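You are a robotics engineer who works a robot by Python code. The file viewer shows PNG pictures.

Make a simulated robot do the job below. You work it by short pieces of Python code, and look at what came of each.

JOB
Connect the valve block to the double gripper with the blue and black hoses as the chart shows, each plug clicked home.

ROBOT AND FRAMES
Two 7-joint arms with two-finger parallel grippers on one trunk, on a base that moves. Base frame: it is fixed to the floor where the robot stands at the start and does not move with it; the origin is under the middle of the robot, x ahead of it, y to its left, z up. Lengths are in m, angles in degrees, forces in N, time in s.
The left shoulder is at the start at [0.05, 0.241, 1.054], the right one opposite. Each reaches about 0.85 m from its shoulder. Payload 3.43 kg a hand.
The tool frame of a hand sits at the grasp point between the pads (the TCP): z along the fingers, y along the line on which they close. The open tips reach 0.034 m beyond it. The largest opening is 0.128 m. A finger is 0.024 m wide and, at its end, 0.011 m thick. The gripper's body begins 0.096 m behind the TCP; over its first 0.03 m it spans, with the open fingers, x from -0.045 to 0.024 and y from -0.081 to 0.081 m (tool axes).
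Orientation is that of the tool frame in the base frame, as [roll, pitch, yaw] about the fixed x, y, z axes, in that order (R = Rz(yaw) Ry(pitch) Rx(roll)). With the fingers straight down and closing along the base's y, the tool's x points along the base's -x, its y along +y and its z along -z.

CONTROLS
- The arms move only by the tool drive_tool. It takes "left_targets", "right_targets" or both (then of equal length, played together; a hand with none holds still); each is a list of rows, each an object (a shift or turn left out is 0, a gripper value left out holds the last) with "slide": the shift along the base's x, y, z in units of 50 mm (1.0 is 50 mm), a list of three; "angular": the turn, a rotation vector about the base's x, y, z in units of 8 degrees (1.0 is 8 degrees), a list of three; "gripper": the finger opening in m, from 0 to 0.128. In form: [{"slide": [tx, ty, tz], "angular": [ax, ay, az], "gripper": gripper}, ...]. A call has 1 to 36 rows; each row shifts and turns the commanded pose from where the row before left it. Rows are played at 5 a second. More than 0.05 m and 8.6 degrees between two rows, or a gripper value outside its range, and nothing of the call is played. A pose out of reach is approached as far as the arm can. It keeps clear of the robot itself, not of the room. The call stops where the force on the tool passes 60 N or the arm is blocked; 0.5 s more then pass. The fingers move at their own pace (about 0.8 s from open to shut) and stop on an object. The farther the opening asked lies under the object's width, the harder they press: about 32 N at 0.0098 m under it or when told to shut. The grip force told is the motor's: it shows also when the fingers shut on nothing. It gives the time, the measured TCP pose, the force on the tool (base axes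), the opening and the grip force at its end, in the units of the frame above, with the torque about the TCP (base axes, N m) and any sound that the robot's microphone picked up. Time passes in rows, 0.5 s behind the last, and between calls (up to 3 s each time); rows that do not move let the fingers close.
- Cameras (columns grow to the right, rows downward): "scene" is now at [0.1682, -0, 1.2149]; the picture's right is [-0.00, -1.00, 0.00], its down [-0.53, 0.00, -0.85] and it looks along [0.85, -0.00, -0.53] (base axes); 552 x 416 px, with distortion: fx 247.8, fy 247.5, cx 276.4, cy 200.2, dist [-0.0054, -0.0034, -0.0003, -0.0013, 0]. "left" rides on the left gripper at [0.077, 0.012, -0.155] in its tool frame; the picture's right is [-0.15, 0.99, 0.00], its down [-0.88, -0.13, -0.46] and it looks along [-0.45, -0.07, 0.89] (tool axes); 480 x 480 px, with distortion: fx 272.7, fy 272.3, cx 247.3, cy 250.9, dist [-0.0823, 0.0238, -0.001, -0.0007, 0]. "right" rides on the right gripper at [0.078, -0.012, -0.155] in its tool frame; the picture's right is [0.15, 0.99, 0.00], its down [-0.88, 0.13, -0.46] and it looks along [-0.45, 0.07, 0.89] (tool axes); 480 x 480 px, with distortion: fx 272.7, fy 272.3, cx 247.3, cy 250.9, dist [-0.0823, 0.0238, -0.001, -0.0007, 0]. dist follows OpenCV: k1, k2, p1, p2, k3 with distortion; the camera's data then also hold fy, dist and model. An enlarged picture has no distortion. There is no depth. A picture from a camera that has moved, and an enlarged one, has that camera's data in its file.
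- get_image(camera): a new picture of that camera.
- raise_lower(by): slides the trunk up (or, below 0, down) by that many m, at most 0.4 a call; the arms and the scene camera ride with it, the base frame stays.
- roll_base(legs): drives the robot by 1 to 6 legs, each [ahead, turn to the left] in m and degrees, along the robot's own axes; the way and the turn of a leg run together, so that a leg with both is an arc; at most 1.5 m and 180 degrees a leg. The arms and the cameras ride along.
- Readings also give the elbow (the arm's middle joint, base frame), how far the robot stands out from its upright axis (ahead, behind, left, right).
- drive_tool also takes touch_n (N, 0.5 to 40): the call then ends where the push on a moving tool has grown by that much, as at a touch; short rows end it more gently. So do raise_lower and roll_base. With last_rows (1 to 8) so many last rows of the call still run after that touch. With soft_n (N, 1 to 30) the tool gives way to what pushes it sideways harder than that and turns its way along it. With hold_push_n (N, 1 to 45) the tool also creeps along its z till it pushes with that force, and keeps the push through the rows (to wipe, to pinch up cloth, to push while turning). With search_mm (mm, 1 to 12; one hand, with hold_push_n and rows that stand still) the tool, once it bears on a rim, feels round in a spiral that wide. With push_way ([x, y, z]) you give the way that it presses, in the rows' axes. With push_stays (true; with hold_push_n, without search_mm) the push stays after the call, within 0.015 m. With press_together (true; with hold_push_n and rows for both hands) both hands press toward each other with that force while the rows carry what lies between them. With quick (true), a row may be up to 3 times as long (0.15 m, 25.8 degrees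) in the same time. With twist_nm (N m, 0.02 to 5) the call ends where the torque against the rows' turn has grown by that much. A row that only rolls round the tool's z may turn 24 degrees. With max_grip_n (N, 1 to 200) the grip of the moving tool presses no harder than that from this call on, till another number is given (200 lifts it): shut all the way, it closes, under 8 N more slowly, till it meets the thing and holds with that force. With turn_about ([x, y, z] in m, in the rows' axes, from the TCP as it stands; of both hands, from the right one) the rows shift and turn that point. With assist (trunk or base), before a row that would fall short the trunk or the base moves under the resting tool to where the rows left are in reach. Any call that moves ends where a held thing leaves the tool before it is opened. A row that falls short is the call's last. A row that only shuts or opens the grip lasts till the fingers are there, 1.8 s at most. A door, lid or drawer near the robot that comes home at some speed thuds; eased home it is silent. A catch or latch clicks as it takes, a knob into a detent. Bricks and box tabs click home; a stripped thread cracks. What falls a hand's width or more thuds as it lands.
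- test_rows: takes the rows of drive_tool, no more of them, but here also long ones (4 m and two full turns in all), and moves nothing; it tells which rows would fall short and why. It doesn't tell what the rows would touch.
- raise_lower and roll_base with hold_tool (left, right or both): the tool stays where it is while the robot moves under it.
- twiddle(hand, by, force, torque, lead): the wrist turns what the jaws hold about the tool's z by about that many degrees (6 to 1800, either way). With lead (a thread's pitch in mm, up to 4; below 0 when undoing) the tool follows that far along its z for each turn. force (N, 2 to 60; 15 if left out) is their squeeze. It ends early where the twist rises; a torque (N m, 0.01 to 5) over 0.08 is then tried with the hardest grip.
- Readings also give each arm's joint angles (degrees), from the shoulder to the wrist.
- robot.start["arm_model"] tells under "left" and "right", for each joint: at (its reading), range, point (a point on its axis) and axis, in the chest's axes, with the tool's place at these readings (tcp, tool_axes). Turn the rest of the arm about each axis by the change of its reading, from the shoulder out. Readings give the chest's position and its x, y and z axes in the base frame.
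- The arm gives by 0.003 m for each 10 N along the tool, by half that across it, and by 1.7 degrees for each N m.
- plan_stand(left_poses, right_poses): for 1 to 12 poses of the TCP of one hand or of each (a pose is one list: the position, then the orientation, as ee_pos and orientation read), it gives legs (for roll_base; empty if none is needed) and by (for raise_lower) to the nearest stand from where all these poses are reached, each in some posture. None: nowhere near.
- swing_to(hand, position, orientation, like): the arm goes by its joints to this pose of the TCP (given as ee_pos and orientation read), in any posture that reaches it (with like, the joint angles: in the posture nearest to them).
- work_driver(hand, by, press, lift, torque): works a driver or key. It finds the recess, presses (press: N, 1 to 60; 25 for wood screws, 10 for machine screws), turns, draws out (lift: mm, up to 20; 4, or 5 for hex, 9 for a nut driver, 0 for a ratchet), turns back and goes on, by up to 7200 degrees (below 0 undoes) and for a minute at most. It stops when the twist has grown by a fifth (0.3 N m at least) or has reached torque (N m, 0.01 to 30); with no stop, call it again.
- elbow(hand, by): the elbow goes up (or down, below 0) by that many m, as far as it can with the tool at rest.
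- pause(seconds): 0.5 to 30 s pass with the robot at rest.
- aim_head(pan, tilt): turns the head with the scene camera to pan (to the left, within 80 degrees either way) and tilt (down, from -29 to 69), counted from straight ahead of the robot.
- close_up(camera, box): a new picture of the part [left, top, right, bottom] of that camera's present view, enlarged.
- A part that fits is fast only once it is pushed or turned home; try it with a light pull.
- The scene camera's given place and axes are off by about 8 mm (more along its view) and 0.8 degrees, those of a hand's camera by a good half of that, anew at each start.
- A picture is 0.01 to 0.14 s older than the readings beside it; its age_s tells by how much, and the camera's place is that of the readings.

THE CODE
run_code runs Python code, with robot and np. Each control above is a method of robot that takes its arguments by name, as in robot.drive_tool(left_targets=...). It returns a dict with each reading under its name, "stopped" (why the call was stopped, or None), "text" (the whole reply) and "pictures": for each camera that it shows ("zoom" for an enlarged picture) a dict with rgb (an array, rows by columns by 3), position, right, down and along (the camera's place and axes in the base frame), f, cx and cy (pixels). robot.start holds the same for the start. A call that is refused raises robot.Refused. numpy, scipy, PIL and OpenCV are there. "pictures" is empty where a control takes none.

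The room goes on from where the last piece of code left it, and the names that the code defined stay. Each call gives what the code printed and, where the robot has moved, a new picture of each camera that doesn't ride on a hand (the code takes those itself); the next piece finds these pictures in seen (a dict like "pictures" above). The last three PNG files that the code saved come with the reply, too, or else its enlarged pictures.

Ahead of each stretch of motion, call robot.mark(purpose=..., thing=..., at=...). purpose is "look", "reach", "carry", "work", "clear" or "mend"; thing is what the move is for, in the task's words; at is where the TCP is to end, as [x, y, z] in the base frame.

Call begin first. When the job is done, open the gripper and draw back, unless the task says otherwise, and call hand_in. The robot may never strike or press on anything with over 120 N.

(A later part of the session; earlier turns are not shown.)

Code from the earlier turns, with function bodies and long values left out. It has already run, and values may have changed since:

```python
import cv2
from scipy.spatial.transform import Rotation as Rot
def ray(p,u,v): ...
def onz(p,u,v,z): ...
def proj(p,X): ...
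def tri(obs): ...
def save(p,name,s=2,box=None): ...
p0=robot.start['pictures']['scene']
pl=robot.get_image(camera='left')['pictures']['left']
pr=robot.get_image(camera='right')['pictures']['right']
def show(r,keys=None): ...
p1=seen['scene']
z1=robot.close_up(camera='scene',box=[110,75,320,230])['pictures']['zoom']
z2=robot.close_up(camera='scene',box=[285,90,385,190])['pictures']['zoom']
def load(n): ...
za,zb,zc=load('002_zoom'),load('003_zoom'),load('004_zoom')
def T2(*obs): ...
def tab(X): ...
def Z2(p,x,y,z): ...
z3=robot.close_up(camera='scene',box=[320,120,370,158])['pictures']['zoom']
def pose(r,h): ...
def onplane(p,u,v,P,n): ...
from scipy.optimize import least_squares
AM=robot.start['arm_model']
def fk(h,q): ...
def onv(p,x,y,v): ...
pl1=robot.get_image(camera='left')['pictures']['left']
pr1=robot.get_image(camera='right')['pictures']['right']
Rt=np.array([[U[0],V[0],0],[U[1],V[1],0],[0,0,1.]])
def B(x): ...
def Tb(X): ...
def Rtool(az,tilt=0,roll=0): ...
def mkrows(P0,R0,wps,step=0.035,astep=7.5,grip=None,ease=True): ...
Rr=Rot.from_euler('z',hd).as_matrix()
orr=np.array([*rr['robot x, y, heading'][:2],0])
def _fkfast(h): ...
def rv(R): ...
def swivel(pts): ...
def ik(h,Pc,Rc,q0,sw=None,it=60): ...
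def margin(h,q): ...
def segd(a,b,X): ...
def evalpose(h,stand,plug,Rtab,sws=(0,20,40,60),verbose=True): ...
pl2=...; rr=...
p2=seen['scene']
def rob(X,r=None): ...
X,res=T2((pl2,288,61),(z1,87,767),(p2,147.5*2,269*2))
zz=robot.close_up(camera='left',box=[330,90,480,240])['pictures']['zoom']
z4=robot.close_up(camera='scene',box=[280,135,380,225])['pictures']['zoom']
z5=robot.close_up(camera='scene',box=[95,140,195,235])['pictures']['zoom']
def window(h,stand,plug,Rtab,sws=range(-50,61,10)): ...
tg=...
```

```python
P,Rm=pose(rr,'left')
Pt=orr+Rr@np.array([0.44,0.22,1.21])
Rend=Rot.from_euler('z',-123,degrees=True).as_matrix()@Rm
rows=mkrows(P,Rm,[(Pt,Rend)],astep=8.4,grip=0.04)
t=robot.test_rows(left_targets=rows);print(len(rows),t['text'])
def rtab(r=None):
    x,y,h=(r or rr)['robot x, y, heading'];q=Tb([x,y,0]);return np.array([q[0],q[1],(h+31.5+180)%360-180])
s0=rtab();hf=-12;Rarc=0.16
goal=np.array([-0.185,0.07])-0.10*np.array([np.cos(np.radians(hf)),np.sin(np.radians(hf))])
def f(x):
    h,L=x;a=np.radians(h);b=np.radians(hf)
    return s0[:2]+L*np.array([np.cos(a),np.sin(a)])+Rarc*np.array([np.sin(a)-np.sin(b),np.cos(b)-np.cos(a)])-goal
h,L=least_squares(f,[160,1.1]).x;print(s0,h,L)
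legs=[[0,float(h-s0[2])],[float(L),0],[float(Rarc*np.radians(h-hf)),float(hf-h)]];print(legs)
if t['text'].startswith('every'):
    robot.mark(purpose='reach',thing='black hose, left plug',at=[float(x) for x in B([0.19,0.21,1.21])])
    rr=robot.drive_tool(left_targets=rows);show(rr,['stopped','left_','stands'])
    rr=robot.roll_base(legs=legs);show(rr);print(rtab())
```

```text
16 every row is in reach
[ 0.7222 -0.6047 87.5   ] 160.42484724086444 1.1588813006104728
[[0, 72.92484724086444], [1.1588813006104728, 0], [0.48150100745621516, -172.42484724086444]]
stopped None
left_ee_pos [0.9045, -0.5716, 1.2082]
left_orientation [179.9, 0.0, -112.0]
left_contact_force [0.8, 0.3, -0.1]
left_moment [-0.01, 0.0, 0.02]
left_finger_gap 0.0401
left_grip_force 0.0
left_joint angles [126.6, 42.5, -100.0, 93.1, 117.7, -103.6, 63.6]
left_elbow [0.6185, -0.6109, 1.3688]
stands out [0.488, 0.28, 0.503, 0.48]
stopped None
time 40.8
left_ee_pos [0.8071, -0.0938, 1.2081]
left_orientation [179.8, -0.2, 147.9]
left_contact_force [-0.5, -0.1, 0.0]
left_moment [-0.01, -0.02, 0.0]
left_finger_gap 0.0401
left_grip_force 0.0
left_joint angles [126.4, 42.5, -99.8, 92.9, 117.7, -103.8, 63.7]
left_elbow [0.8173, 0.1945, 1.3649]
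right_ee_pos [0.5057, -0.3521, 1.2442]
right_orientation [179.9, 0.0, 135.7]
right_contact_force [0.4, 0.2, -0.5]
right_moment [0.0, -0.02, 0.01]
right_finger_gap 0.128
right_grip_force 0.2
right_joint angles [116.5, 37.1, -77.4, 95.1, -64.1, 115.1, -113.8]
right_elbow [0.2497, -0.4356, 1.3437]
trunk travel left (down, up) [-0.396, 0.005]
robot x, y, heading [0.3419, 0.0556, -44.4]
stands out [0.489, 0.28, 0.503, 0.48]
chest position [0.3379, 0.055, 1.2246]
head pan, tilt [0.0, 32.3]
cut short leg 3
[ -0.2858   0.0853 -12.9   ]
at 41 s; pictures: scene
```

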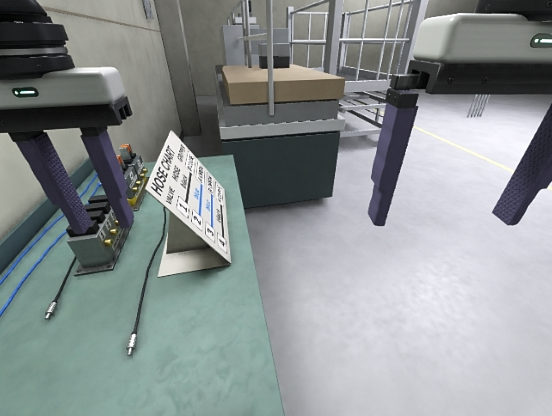

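```python
p3=seen['scene']
z6=robot.close_up(camera='scene',box=[55,190,175,280])['pictures']['zoom']
robot.mark(purpose='look',thing='left plugs and valve block',at=[float(x) for x in rr['left_ee_pos']])
rr=robot.aim_head(pan=36,tilt=48);show(rr,['stopped','head'])
pl3=robot.get_image(camera='left')['pictures']['left'];pr3=robot.get_image(camera='right')['pictures']['right']
p4=robot.get_image(camera='scene')['pictures']['scene']
save(pl3,'l.png',2);save(p4,'a.png',2.5);save(z6,'b.png',2)
```

```text
stopped None
robot x, y, heading [0.342, 0.0555, -44.4]
head pan, tilt [36.0, 47.9]
at 42 s; pictures: scene, l.png, a.png, b.png
```

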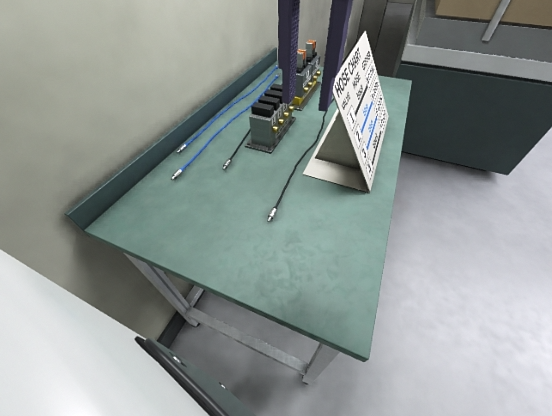

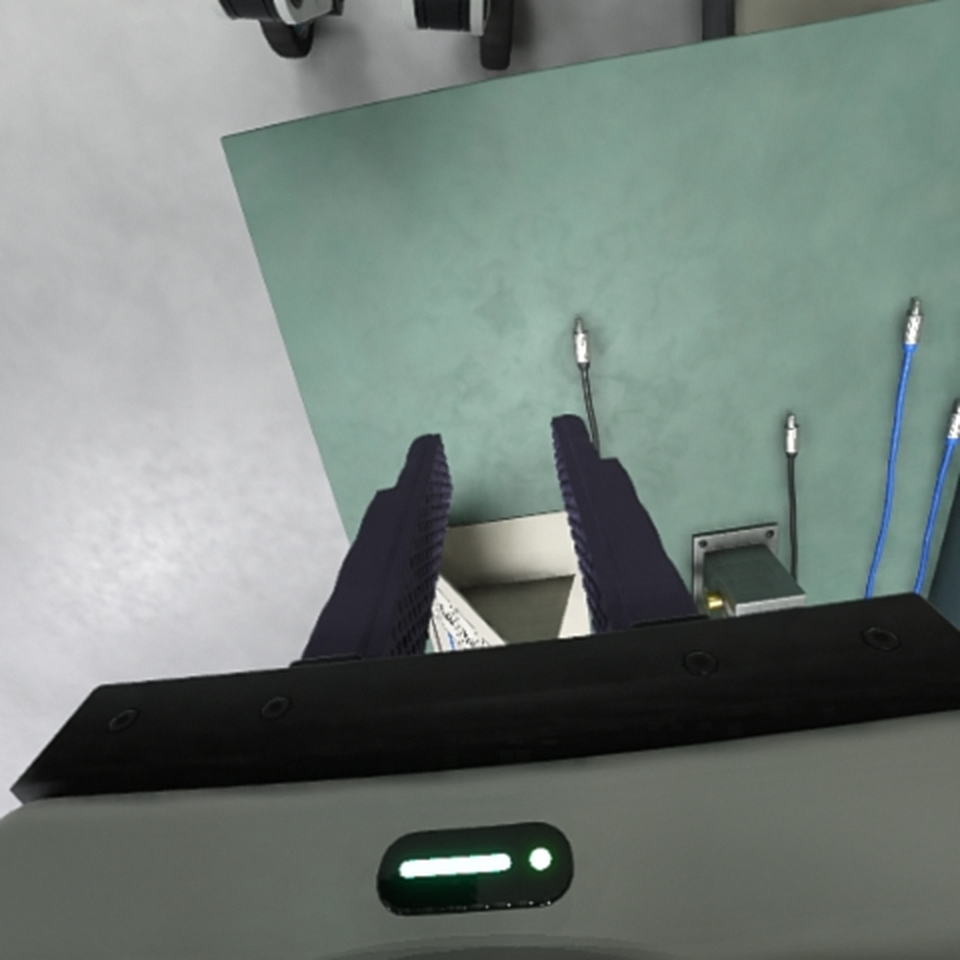

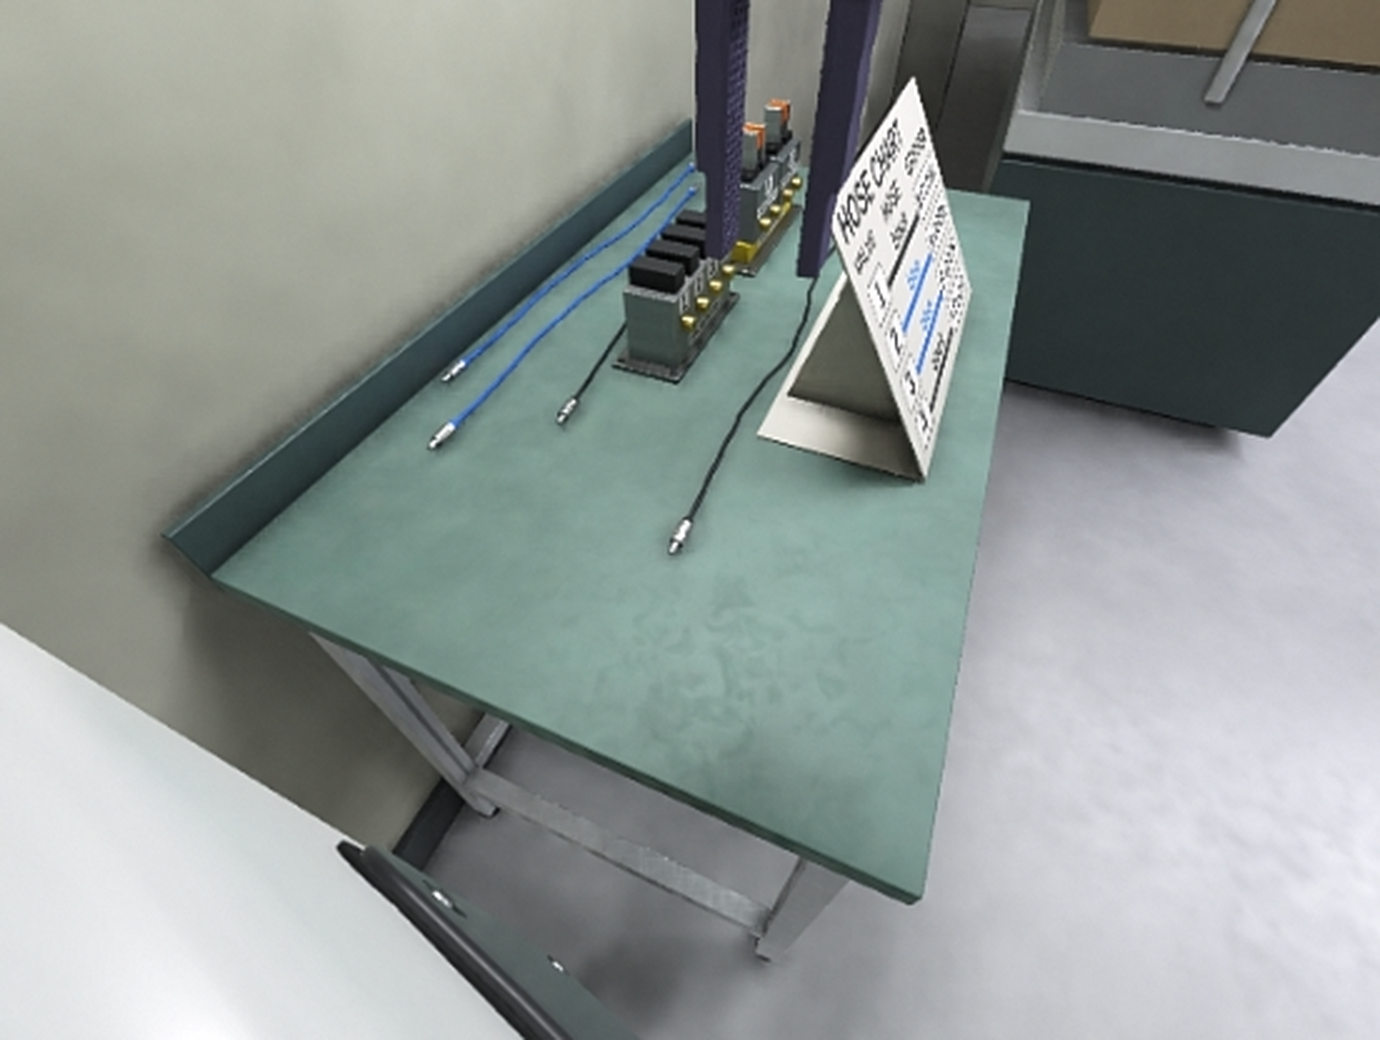

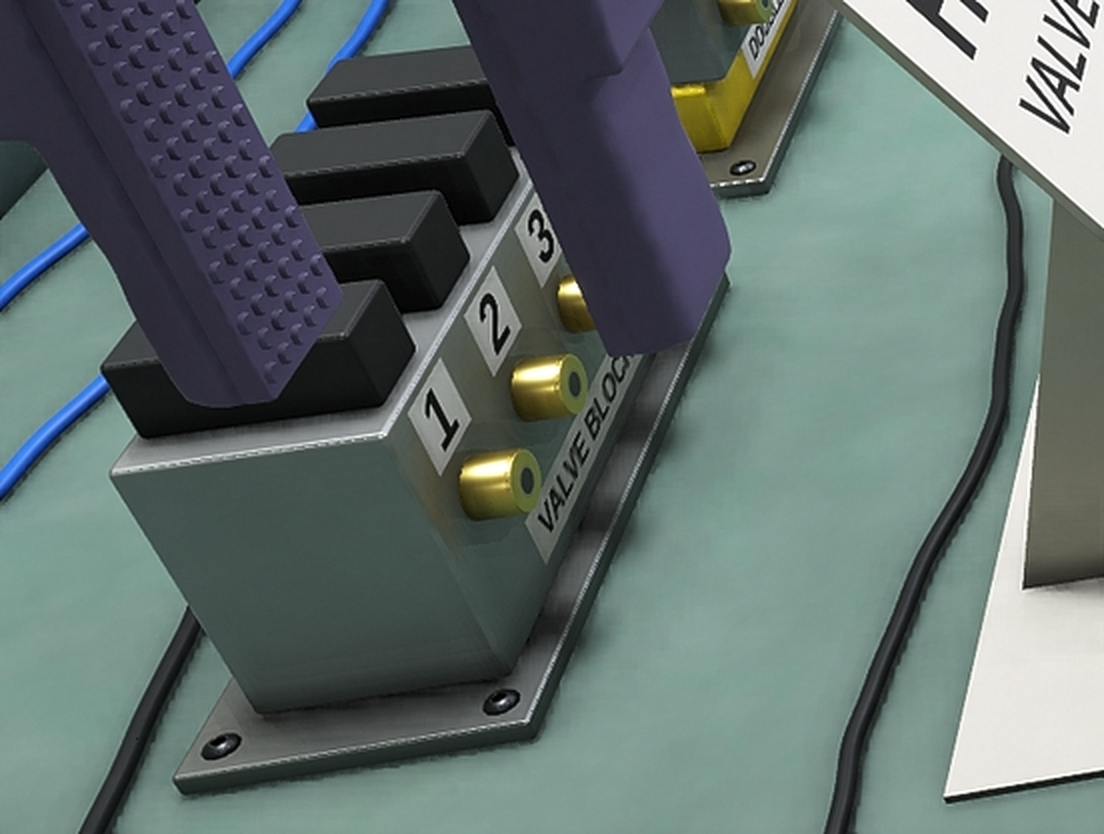

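```python
def zoom(cam,box,name=None,s=2):
    z=robot.close_up(camera=cam,box=[int(round(b)) for b in box])['pictures']['zoom']
    if name: save(z,name,s)
    return z
z7=zoom('scene',[215,90,315,180],'a.png')
z8=zoom('left',[330,195,420,320],'b.png')
z9=zoom('scene',[160,135,300,230],'c.png')
z10=zoom('left',[260,130,480,240])
```

```text
at 42 s; pictures: a.png, b.png, c.png
```

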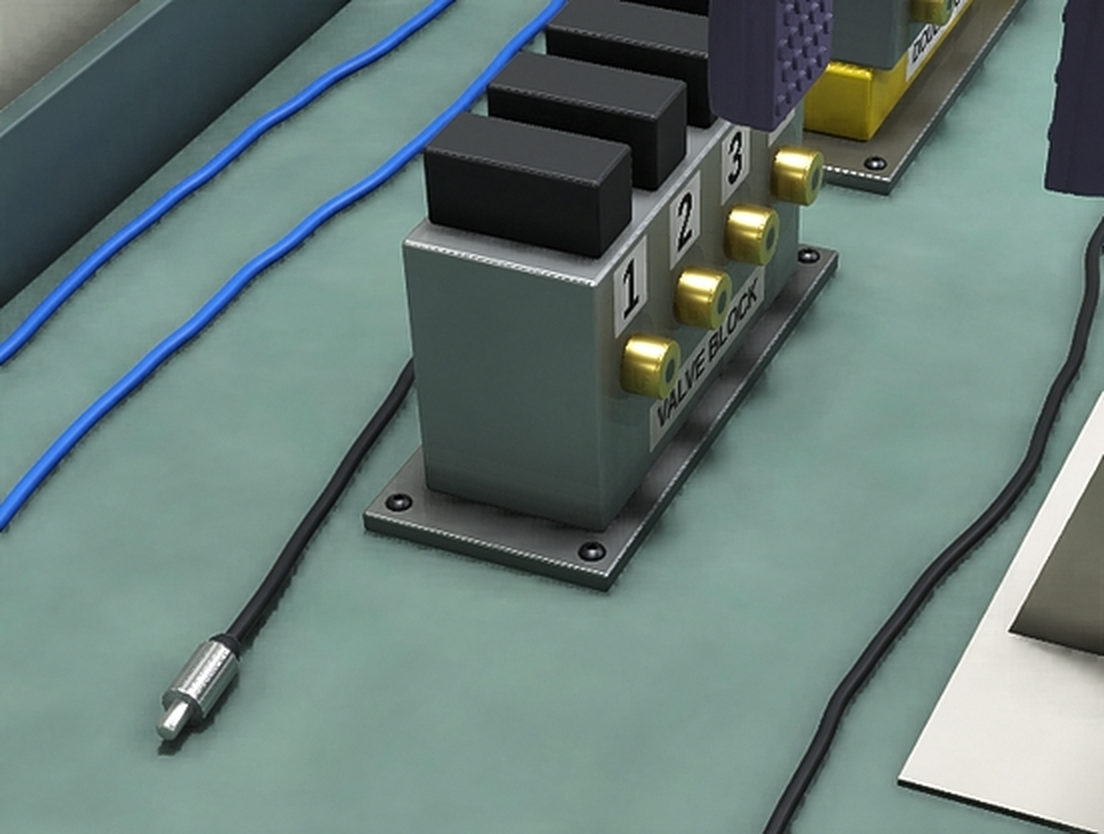

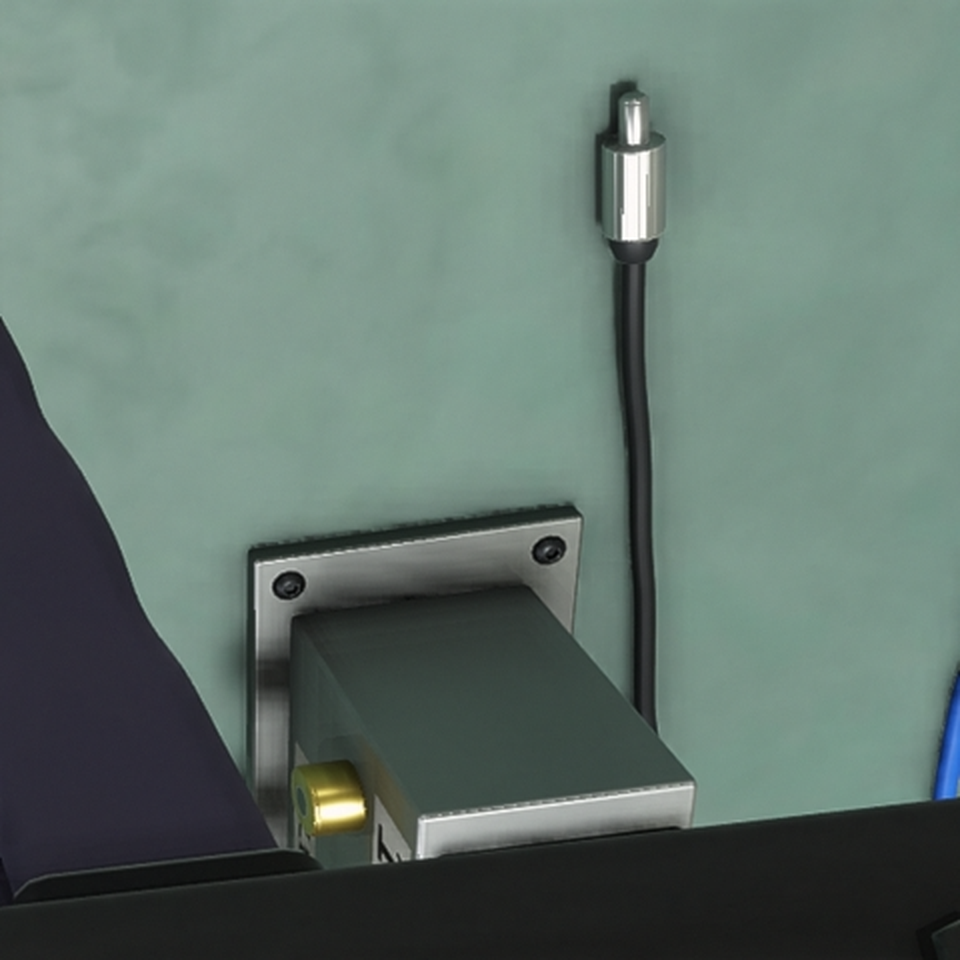

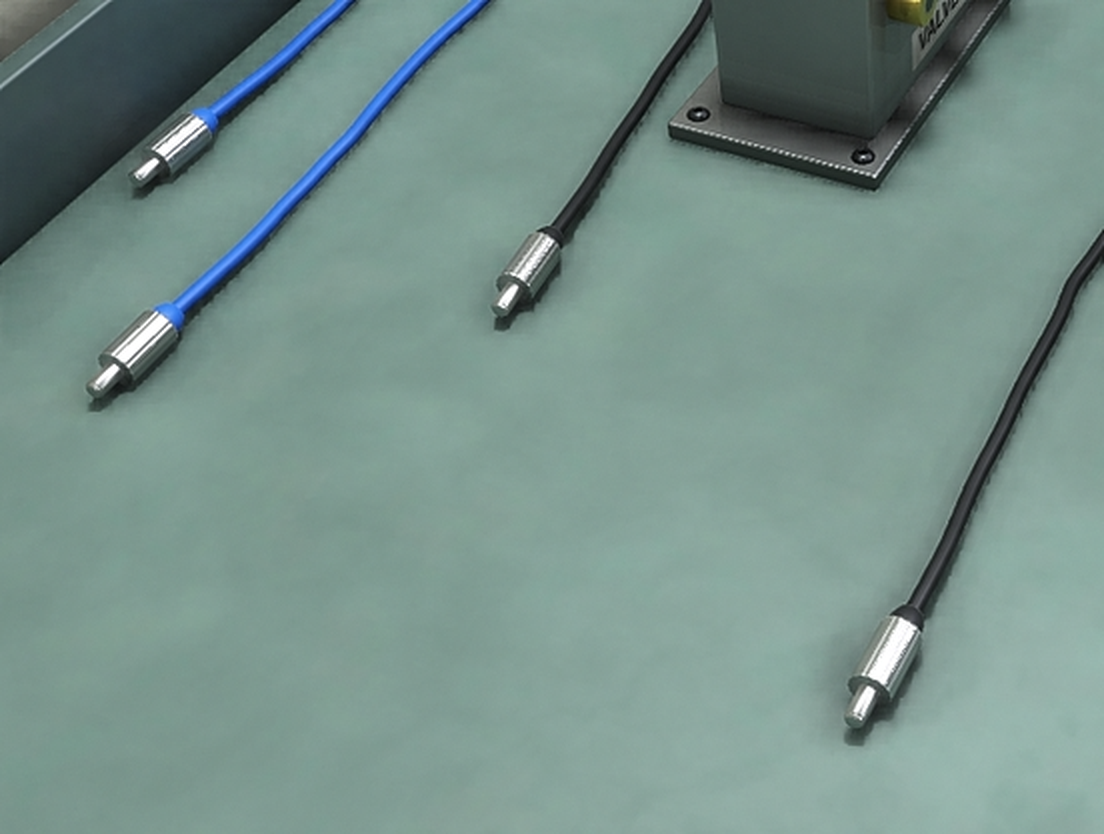

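```python
CAM={}
for p in (p0,p1,p2,p3,p4,za,zb,zc,z1,z2,z3,z4,z5,z6,z7,z9): CAM[id(p)]='scene'
for p in (pl,pl1,pl2,pl3,z8,z10): CAM[id(p)]='left'
for p in (pr,pr1,pr3): CAM[id(p)]='right'
def zoom(cam,box,name=None,s=2):
    z=robot.close_up(camera=cam,box=[int(round(b)) for b in box])['pictures']['zoom'];CAM[id(z)]=cam;KEEP.append(z)
    if name: save(z,name,s)
    return z
def pic(cam,name=None,s=2):
    z=robot.get_image(camera=cam)['pictures'][cam];CAM[id(z)]=cam;KEEP.append(z)
    if name: save(z,name,s)
    return z
KEEP=[]
OBS=dict(
boltF=[(z6,501,700),(z7,592,550),(z8,289,586),(zc,385,685),(z9,862,155)],
boltR=[(z6,221,745),(z7,398,501),(z8,549,551),(zc,234,656),(z9,698,114)],
boltFR=[(z7,808,256),(zc,582,557)],boltG=[(z6,742,167),(z7,875,162),(zc,645,518)],
boltGR=[(zc,806,412),(z2,626,556),(z4,626,578)],
p1=[(z6,528,482),(z7,670,370),(z8,302,800),(zc,458,546)],p2=[(z6,574,384),(z7,722,302),(zc,504,518)],
p3=[(z7,770,238),(zc,547,493)],p4=[(z7,815,179),(zc,587,469)],
vtopFL=[(z6,385,437),(z7,597,286),(z8,419,818),(zc,404,451)],vtopRL=[(z6,110,472),(z7,403,242),(z8,694,784),(zc,259,429)],
tipBlkR=[(z7,165,733),(z8,636,99),(z9,499,311),(za,296,567)],
chartRL=[(z6,945,798),(z7,899,779),(zb,254,714)],
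tipBlkF=[(z9,854,720),(za,472,709),(z5,267,724),(pl3,578,320)],
tipBlueN=[(z9,93,392),(pl3,915,301)],tipBlueF=[(z9,136,180),(za,106,518)],
corner=[(p0,728,506),(pl,151,573),(pr,489,530),(pl2,192,476),(pl3,221,138),(p4,921*.8,897*.8)],
chartFL=[(pl2,288,61),(z1,87,767),(p4,925*.8,481*.8)],
BO=[(z2,426,452),(zc,788,353),(z4,424,491)],BC=[(z2,550,449),(zc,818,333),(z4,548,487)],
chartTR=[(z1,1009,63),(zb,638,76),(z4,268,172),(p4,914*.8,77*.8)],chartTL=[(zb,405,150),(z5,519,153),(p4,833*.8,203*.8)],
splash=[(z2,870,240),(zc,512,226),(z4,888,185)],tabFR=[(p1,1197*.8,567*.8),(zb,962,432),(p4,1029*.8,203*.8)],
)
ERR={c:np.zeros(6) for c in('scene','left','right')}
def camax(p): return np.stack([p['right'],p['down'],p['along']],1).astype(float)
def fix(p,e=None):
    e=ERR[CAM[id(p)]] if e is None else e
    A=camax(p);uu,_,vt=np.linalg.svd(A);A=uu@vt;A2=A@cv2.Rodrigues(e[:3])[0];q=dict(p)
    q['position']=np.array(p['position'])+A@e[3:];q['right'],q['down'],q['along']=A2.T;return q
def camray(p,x,y):
    o,d=ray(p,x/2-.25,y/2-.25);return np.linalg.solve(camax(p),d)
PRI={}   # name -> (axis, value, sigma) extra constraints
def bundle(verbose=True,extra=None):
    names=list(OBS);cams=list(ERR)
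    X0=np.array([T2(*OBS[n])[0] if len(OBS[n])>1 else PT[n] for n in names])
    L=[]
    for i,n in enumerate(names):
        for p,x,y in OBS[n]:
            A=camax(p);uu,_,vt=np.linalg.svd(A);c=camray(p,x,y)
            L.append((i,cams.index(CAM[id(p)]),uu@vt,np.array(p['position'],float),c/np.linalg.norm(c),p['f']))
    I=np.array([l[0] for l in L]);C=np.array([l[1] for l in L]);A=np.array([l[2] for l in L]);O=np.array([l[3] for l in L]);D=np.array([l[4] for l in L]);F=np.array([l[5] for l in L])
    sig=np.array([[np.radians(.6)]*3+[.006,.006,.009],[np.radians(.35)]*3+[.0035,.0035,.005],[np.radians(.35)]*3+[.0035,.0035,.005]])
    def res(x,raw=False):
        E=x[:18].reshape(3,6);X=x[18:].reshape(-1,3)
        Rs=np.array([cv2.Rodrigues(e[:3].copy())[0] for e in E])
        c=np.einsum('nji,nj->ni',A,X[I]-O)-E[C,3:];c=np.einsum('nji,nj->ni',Rs[C],c)
        dist=np.linalg.norm(c,axis=1);r=c-D*dist[:,None]
        if raw:return r
        s=np.sqrt((0.7*dist/F)**2+0.0004**2+(0.0008*dist)**2)
        out=[(r/s[:,None]).ravel(),(E/sig).ravel()]
        if extra: out.append(extra(dict(zip(cams,E)),dict(zip(names,X))))
        return np.concatenate(out)
    s=least_squares(res,np.r_[np.array([ERR[c] for c in cams]).ravel(),X0.ravel()],loss='soft_l1',f_scale=2,x_scale=0.001)
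    for k,c in enumerate(cams):ERR[c]=s.x[6*k:6*k+6].copy()
    cov=np.linalg.inv(s.jac.T@s.jac);sd=np.sqrt(np.diag(cov));r=np.linalg.norm(res(s.x,True),axis=1)
    out=dict(zip(names,s.x[18:].reshape(-1,3)))
    for k,c in enumerate(cams):print(c,np.degrees(ERR[c][:3]).round(2),(ERR[c][3:]*1e3).round(1),'sd',np.degrees(sd[6*k:6*k+3]).round(2),(sd[6*k+3:6*k+6]*1e3).round(1))
    for i,n in enumerate(names):
        if verbose is True or (verbose and n in verbose): print(n,Tb(out[n]),'sd',(sd[18+3*i:21+3*i]*1e3).round(1),'res',(r[I==i]*1e3).round(1))
    return out
PT=bundle()
```

```text
scene [-0.41 -0.41  0.35] [-0.7  1.2 26.6] sd [0.08 0.08 0.05] [1.3 2.1 1.4]
left [-0.09 -0.31  0.17] [-0.7  0.8 -3. ] sd [0.21 0.21 0.12] [2.2 2.3 2.5]
right [ 0.12 -0.34  0.02] [-4.9 -1.5 -0. ] sd [0.3  0.35 0.35] [2.8 2.5 5. ]
boltF [0.4564 0.3873 0.8588] sd [2.3 0.8 3. ] res [0.3 0.1 0.2 0.5 0.4]
boltR [0.4569 0.4624 0.8581] sd [2.6 0.8 3.1] res [0.3 0.3 0.2 0.2 0.3]
boltFR [0.6644 0.3866 0.859 ] sd [6.4 1.7 3.9] res [0. 0.]
boltG [0.7485 0.3882 0.8571] sd [6.2 1.6 3.9] res [0.4 0.2 0.4]
boltGR [0.9991 0.3878 0.8576] sd [1.7 1.6 2.9] res [0.4 0.  0.2]
p1 [0.4929 0.3734 0.9109] sd [2.6 0.9 3. ] res [0.2 0.4 0.2 0.3]
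p2 [0.5389 0.3735 0.9112] sd [4.3 1.  3.3] res [0.2 0.2 0.1]
p3 [0.5855 0.3738 0.9108] sd [5.6 1.4 3.5] res [0.1 0.2]
p4 [0.6301 0.3734 0.9113] sd [6.1 1.6 3.6] res [0.3 0.4]
vtopFL [0.4673 0.3877 0.9536] sd [2.5 0.8 2.9] res [0.4 0.5 0.3 0.4]
vtopRL [0.4673 0.4559 0.9541] sd [2.8 0.9 3. ] res [0.1 0.5 0.3 0.4]
tipBlkR [0.322  0.4769 0.8543] sd [2.1 0.9 3.1] res [0.1 0.5 0.1 1.1]
chartRL [0.3942 0.2539 0.852 ] sd [2.9 1.  3.1] res [0.2 0.1 0.2]
tipBlkF [0.1981 0.2735 0.8562] sd [0.9 0.8 2.8] res [0.5 1.2 0.5 0.7]
tipBlueN [0.2252 0.5865 0.8571] sd [4.6 2.4 5.4] res [0.3 1. ]
tipBlueF [0.3381 0.6591 0.8503] sd [5.5 2.  4. ] res [0.1 0.2]
corner [0.0029 0.0004 0.8487] sd [0.9 1.  2.9] res [0.6 0.1 0.6 1.1 0.9 0.9]
chartFL [0.3953 0.0629 0.8528] sd [1.  1.5 2.9] res [1.2 0.7 0.9]
BO [0.9071 0.374  0.9105] sd [1.4 1.6 2.8] res [0.2 0.2 0.2]
BC [0.9571 0.3737 0.9109] sd [1.6 1.6 2.9] res [0.4 1.2 0.2]
chartTR [0.8163 0.2119 1.1137] sd [1.2 1.4 2.6] res [0.5 0.3 0.3 0.9]
chartTL [0.3973 0.2113 1.1144] sd [1.1 1.4 2.6] res [1.5 0.4 7.6]
splash [1.203  0.6788 0.9087] sd [2.6 2.2 3.1] res [1.  0.6 0.8]
tabFR [ 1.1999 -0.0019  0.8481] sd [3.9 1.9 3.4] res [1.2 1.1 1.8]
at 42 s; pictures: none, as the robot has not moved
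```

```python
zt=0.849
def G(p,x,y,z): return Tb(onz(fix(p),x/2-.25,y/2-.25,z))
zp=zt+0.008
print('blkR tip',G(z8,636,97,zp),'front',G(z8,634,141,zp),'rear',G(z8,633,233,zp),'boot',G(z8,632,264,zp),'w',G(z8,603,190,zp),G(z8,665,190,zp),'nose w',G(z8,620,120,zp),G(z8,649,120,zp),'hose',G(z8,622,340,zt+.003),G(z8,645,340,zt+.003))
for n,(p,x,y) in dict(blueFtip=(z9,136,180),blueFboot=(z9,212,113),blueNtip=(z9,93,392),blueNboot=(z9,178,307),blkFtip=(z9,854,720),blkFboot=(z9,912,606),blueRtip=(z4,759,320),blueRboot=(z4,667,321),blkRRtip=(z4,785,401),blkRRboot=(z4,690,408),blkFRtip=(z4,682,723),blkFRboot=(z4,560,728)).items(): print(n,G(p,x,y,zp))
print('splash foot',G(z9,0,264,zt),G(z9,300,0,zt),G(z4,868,293,zt),G(p4,213*.8,578*.8,zt))
print('splash top',G(z9,0,88,.909),G(z9,115,0,.909),G(z9,0,62,.909),G(z9,80,0,.909))
for p,x,y in [(p0,275,1040),(p0,690,590),(p1,130,683),(p1,600,668),(p1,1000,652),(p1,1370,635)]: print(G(p,x*.8,y*.8,0))
print('wall above baseboard',G(pl3,703,30,0),G(pl3,734,30,0.08),G(pl3,734,30,0.1))
za2=zoom('scene',[55,190,115,245],'a.png');za3=zoom('scene',[165,128,205,160],'b.png');za4=zoom('left',[200,195,320,260],'c.png')
```

```text
blkR tip [0.3201 0.4759 0.857 ] front [0.3324 0.4764 0.857 ] rear [0.3591 0.4784 0.857 ] boot [0.3684 0.4789 0.857 ] w [0.3452 0.4694 0.857 ] [0.3479 0.4858 0.857 ] nose w [0.3258 0.4723 0.857 ] [0.3271 0.4798 0.857 ] hose [0.394  0.4808 0.852 ] [0.3951 0.4871 0.852 ]
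blueFtip [0.3318 0.6515 0.857 ]
blueFboot [0.3809 0.651  0.857 ]
blueNtip [0.2253 0.5869 0.857 ]
blueNboot [0.275  0.5875 0.857 ]
blkFtip [0.1976 0.2737 0.857 ]
blkFboot [0.2467 0.2754 0.857 ]
blueRtip [1.129  0.6292 0.857 ]
blueRboot [1.0821 0.6309 0.857 ]
blkRRtip [1.1147 0.5412 0.857 ]
blkRRboot [1.0678 0.5369 0.857 ]
blkFRtip [0.9944 0.2843 0.857 ]
blkFRboot [0.9473 0.2837 0.857 ]
splash foot [0.2757 0.6759 0.849 ] [0.4755 0.6759 0.849 ] [1.2022 0.6742 0.849 ] [0.0035 0.6714 0.849 ]
splash top [0.3086 0.6768 0.909 ] [0.3738 0.675  0.909 ] [0.3222 0.6884 0.909 ] [0.3685 0.688  0.909 ]
[-0.4342  0.692   0.    ]
[0.7852 0.6998 0.    ]
[-0.6338  0.6918  0.    ]
[0.5345 0.684  0.    ]
[1.5662 0.6833 0.    ]
[2.5856 0.6843 0.    ]
wall above baseboard [-0.1954  0.6894  0.    ] [-0.169   0.7209  0.08  ] [-0.1647  0.713   0.1   ]
at 42 s; pictures: a.png, b.png, c.png
```

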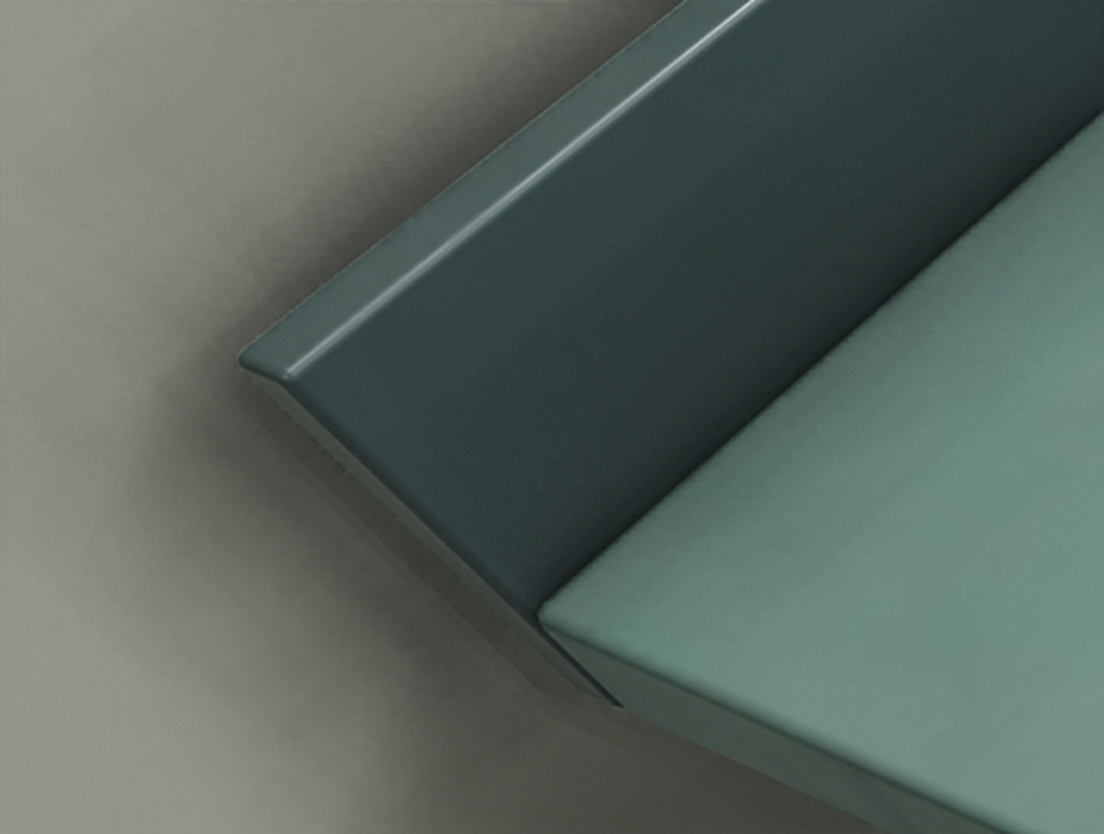

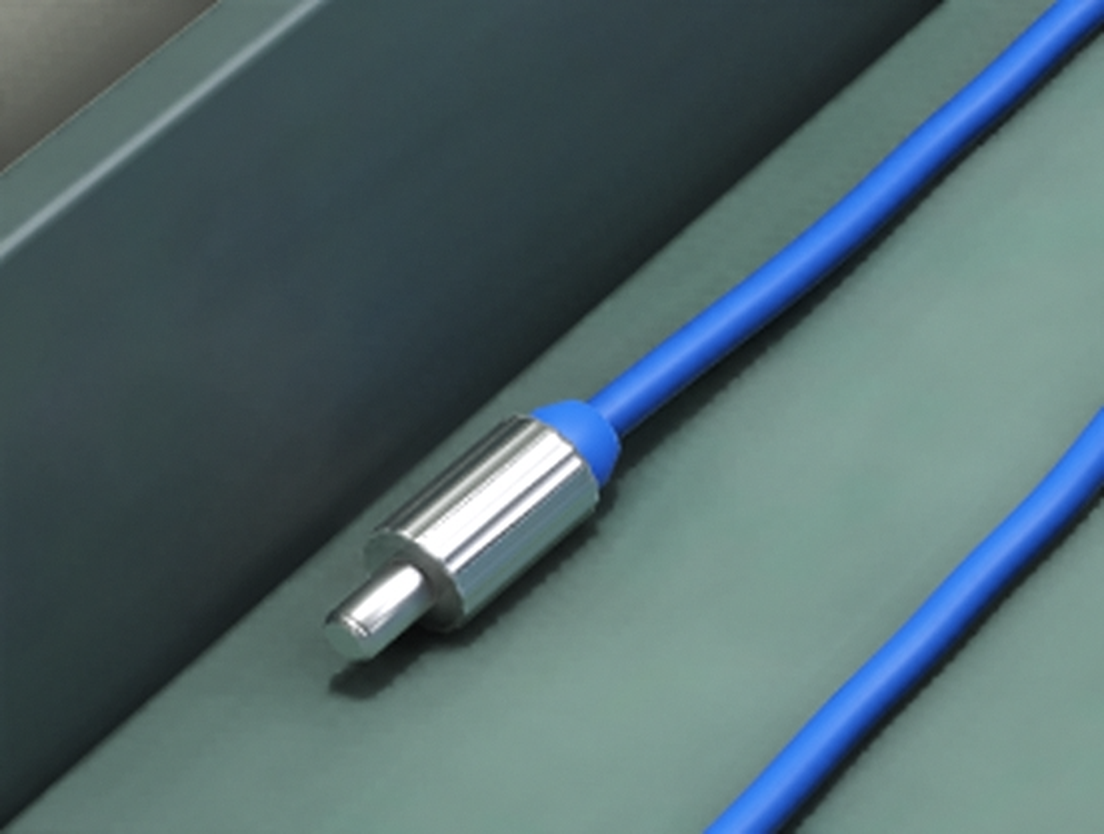

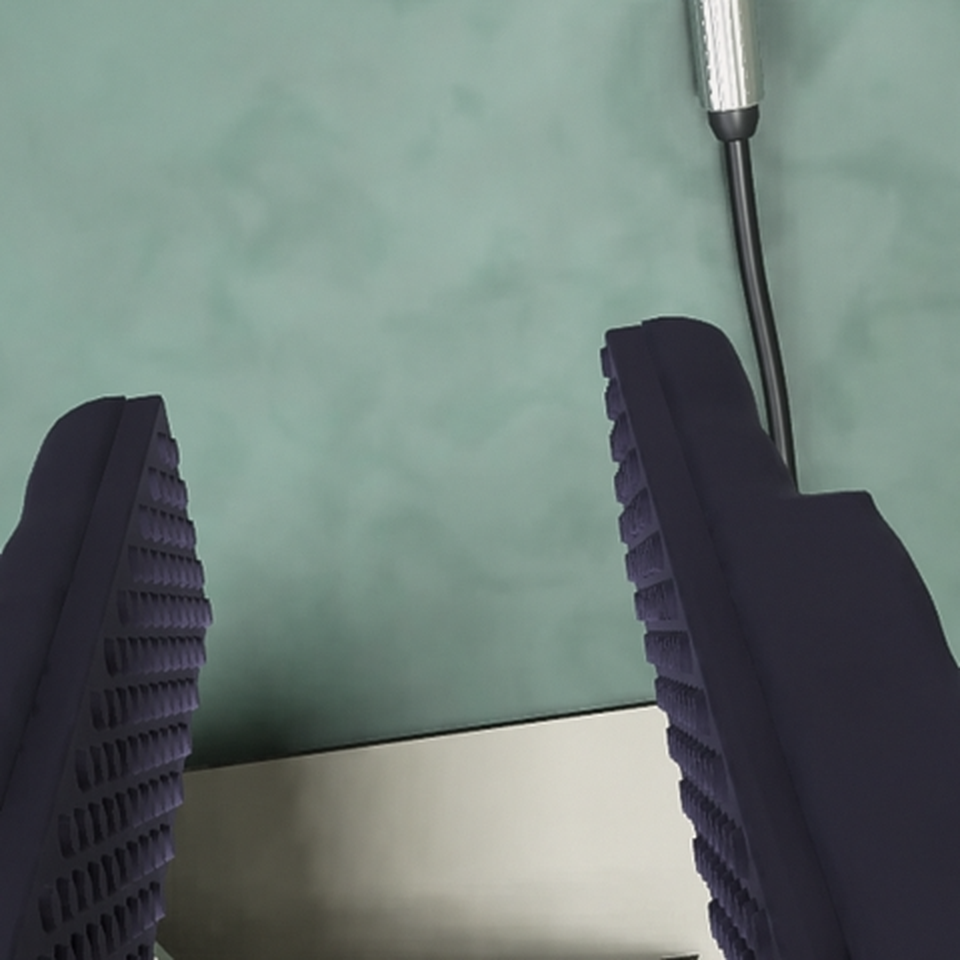

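```python
robot.mark(purpose='reach',thing='black hose, left plug',at=[float(x) for x in B([0.29,0.18,1.21])])
rr=robot.roll_base(legs=[[0.103,0]]);show(rr,['stopped','left_ee','robot x','cut','sound']);print(rtab())
def cur(h,r=None):
    P,Rm=pose(r or rr,h);return Tb(P),Rt.T@Rm
def plan(h,wps,**k):
    """wps in table frame: (plug point, tool rotation); the plug point lies OFF[h] from the TCP"""
    P,Rm=pose(rr,h)
    return mkrows(P,Rm,[(B(np.array(p)-R_@OFF[h]),Rt@R_) for p,R_ in wps],**k)
OFF={'left':np.array([0,0,0.0275]),'right':np.array([0,0,0.0275])}
def plugpt(h,r=None):
    P,Rm=cur(h,r);return P+Rm@OFF[h]
def test(h,rows): 
    t=robot.test_rows(**{h+'_targets':rows})['text'];return t
print(plugpt('left'))
for n,pg,R_ in [('blkR',(0.349,0.4775,0.857),Rtool(183,0,0)),('blueN',(0.254,0.587,0.857),Rtool(180,0,0)),('blueF',(0.36,0.651,0.857),Rtool(180,0,-13)),('blkF',(0.226,0.275,0.857),Rtool(182,0,0))]:
    up=np.array(pg)-R_[:,2]*0.08
    print(n,test('left',plan('left',[((0.30,0.33,1.10),Rtool(180)),(up,R_),(pg,R_)])))
```

```text
stopped stopped in leg 1: the robot was blocked (the scanner: something stands in the base's way); the commanded pose is now the measured one
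left_ee_pos [0.8297, -0.1161, 1.2082]
robot x, y, heading [0.3599, 0.035, -44.3]
stopped in leg 1 the robot was blocked (the scanner: something stands in the base's way); the commanded pose is now the measured one
[ -0.2596   0.0771 -12.8   ]
[0.2197 0.1939 1.1807]
blkR every row is in reach
blueN every row is in reach
blueF every row is in reach
blkF every row is in reach
at 45 s; pictures: scene
```

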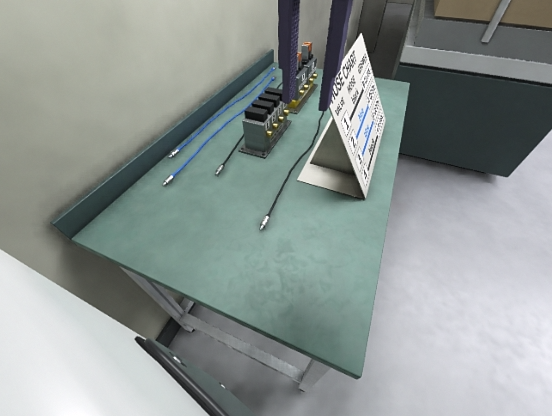

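```python
robot.mark(purpose='reach',thing='black hose, left plug',at=[float(x) for x in B([0.35,0.478,0.97])])
rr=robot.roll_base(legs=[[0,-11]]);show(rr,['stopped','left_ee','robot x','cut','sound']);print(rtab())
st=(*rtab(),1.224)
tg=[('blueF',(0.36,0.651,0.857),Rtool(180,0,-13)),('blueN',(0.254,0.587,0.857),Rtool(180,8,0)),('blkR',(0.349,0.4775,0.857),Rtool(180,8,0)),('blkF',(0.226,0.275,0.857),Rtool(180,8,0)),
('p4',(0.631,0.358,0.911),Rtool(90,8,-38)),('p3',(0.585,0.358,0.911),Rtool(90,8,-28)),('p2',(0.539,0.358,0.911),Rtool(90,0,-18)),('p1',(0.493,0.358,0.911),Rtool(90,8,-8))]
for n,pg,R_ in tg: print('  ',n,window('left',st,pg,R_))
```

```text
stopped None
left_ee_pos [0.7925, -0.2027, 1.21]
robot x, y, heading [0.3613, 0.0341, -55.0]
[ -0.258    0.0771 -23.5   ]
   blueF d 0.580 [(-50, 58, -19), (-40, 61, -16), (-30, 65, -13), (-20, 69, -11), (-10, 72, -9), (0, 75, -7), (10, 76, -7), (20, 76, -6), (30, 75, -7), (40, 73, -8)]
   blueN d 0.521 [(-40, 58, -10), (-30, 63, -6), (-20, 68, -3), (-10, 73, -1)]
   blkR d 0.550 [(-50, 51, -2), (-40, 55, 1), (-30, 60, 4), (-20, 65, 6), (-10, 69, 8), (0, 72, 8), (10, 73, 8), (20, 72, 8), (30, 69, 6)]
   blkF d 0.393 [(-30, 55, 49), (-20, 62, 52), (-10, 69, 54), (0, 73, 55), (10, 74, 56), (20, 70, 55)]
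   p4 d 0.597 [(-50, 35, -76), (-40, 37, -73), (-30, 39, -71), (-20, 41, -68), (-10, 42, -66), (0, 42, -64), (10, 42, -63), (20, 42, -62), (30, 41, -62), (40, 39, -62), (50, 37, -64)]
   p3 d 0.586 [(-50, 37, -77), (-40, 40, -74), (-30, 43, -71), (-20, 45, -69), (-10, 46, -66), (0, 47, -65), (10, 47, -63), (20, 46, -63), (30, 45, -63), (40, 42, -64)]
   p2 d 0.582 [(-50, 41, -83), (-40, 44, -81), (-30, 47, -78), (-20, 49, -76), (-10, 51, -75), (0, 52, -74), (10, 52, -74), (20, 51, -75), (30, 49, -76), (40, 47, -78)]
   p1 d 0.577 [(-50, 39, -80), (-40, 42, -76), (-30, 45, -74), (-20, 48, -71), (-10, 49, -69), (0, 50, -68), (10, 50, -68), (20, 49, -68), (30, 47, -69), (40, 44, -70)]
at 47 s; pictures: scene
```

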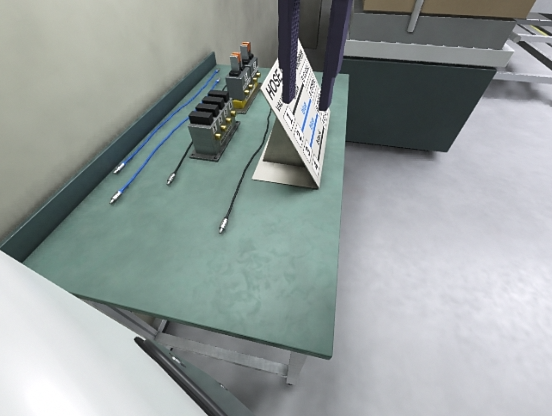

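```python
def go(h,wps,chk=True,keys=None,step=0.035,astep=7.5,grip=None,ease=True,tail=0,**kw):
    global rr
    rows=plan(h,wps,step=step,astep=astep,grip=grip,ease=ease)
    if chk:
        t=test(h,rows)
        if not t.startswith('every'): print('NOT MOVED',t);return False
    rows+= [dict(slide=[0,0,0]) for _ in range(tail)]
    rr=robot.drive_tool(**{h+'_targets':rows},**kw);rep(h,len(rows));return True
def ang(R_):
    """az,tilt,roll as in Rtool"""
    f=lambda x:rv(Rtool(*x)@R_.T);x0=[np.degrees(np.arctan2(R_[1,0],R_[0,0]))%360,0,0]
    return least_squares(f,x0).x.round(1)
STD=set(robot.start.keys())
def rep(h,n=None):
    print('rows',n,'t',rr['time'],'stopped:',rr['stopped'])
    print(' plugpt',plugpt(h),'ang',ang(cur(h)[1]),'F',(Rt.T@np.array(rr[h+'_contact_force'])).round(1),'M',(Rt.T@np.array(rr[h+'_moment'])).round(2),'gap',rr[h+'_finger_gap'],'grip',rr[h+'_grip_force'])
    print(' q',rr[h+'_joint angles'],'elbow',Tb(rr[h+'_elbow']).round(3),'chest z',rr['chest position'][2])
    for k in rr:
        if k not in STD and not k.startswith('stopped'): print(' >',k,rr[k])
def mark(purpose,thing,p,R_,h='left'):
    robot.mark(purpose=purpose,thing=thing,at=[round(float(x),4) for x in B(np.array(p)-R_@OFF[h])])
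Rg=Rtool(183.5,8,0);pg=np.array([0.3485,0.4775,0.857])
mark('reach','black hose, left plug',pg,Rg)
if go('left',[((0.29,0.36,1.06),Rtool(180,4,0)),(pg+[0,0,0.05],Rg)],grip=0.036):
    h1=pic('left','l.png');hz1=zoom('left',[190,130,310,250],'a.png')
```

```text
rows 16 t 50.4 stopped: None
 plugpt [0.3484 0.4782 0.9076] ang [183.8   7.9   0.4] F [0.  0.1 0.3] M [ 0.04  0.01 -0.02] gap 0.0358 grip 0.0
 q [99.9, 75.0, -115.9, 61.8, 102.3, -84.7, 12.1] elbow [0.095 0.504 1.232] chest z 1.2238
 > left joints allow a turn about the tool's z of [180.0, -160.0]
 > stops so far 1
at 50 s; pictures: scene, l.png, a.png
```

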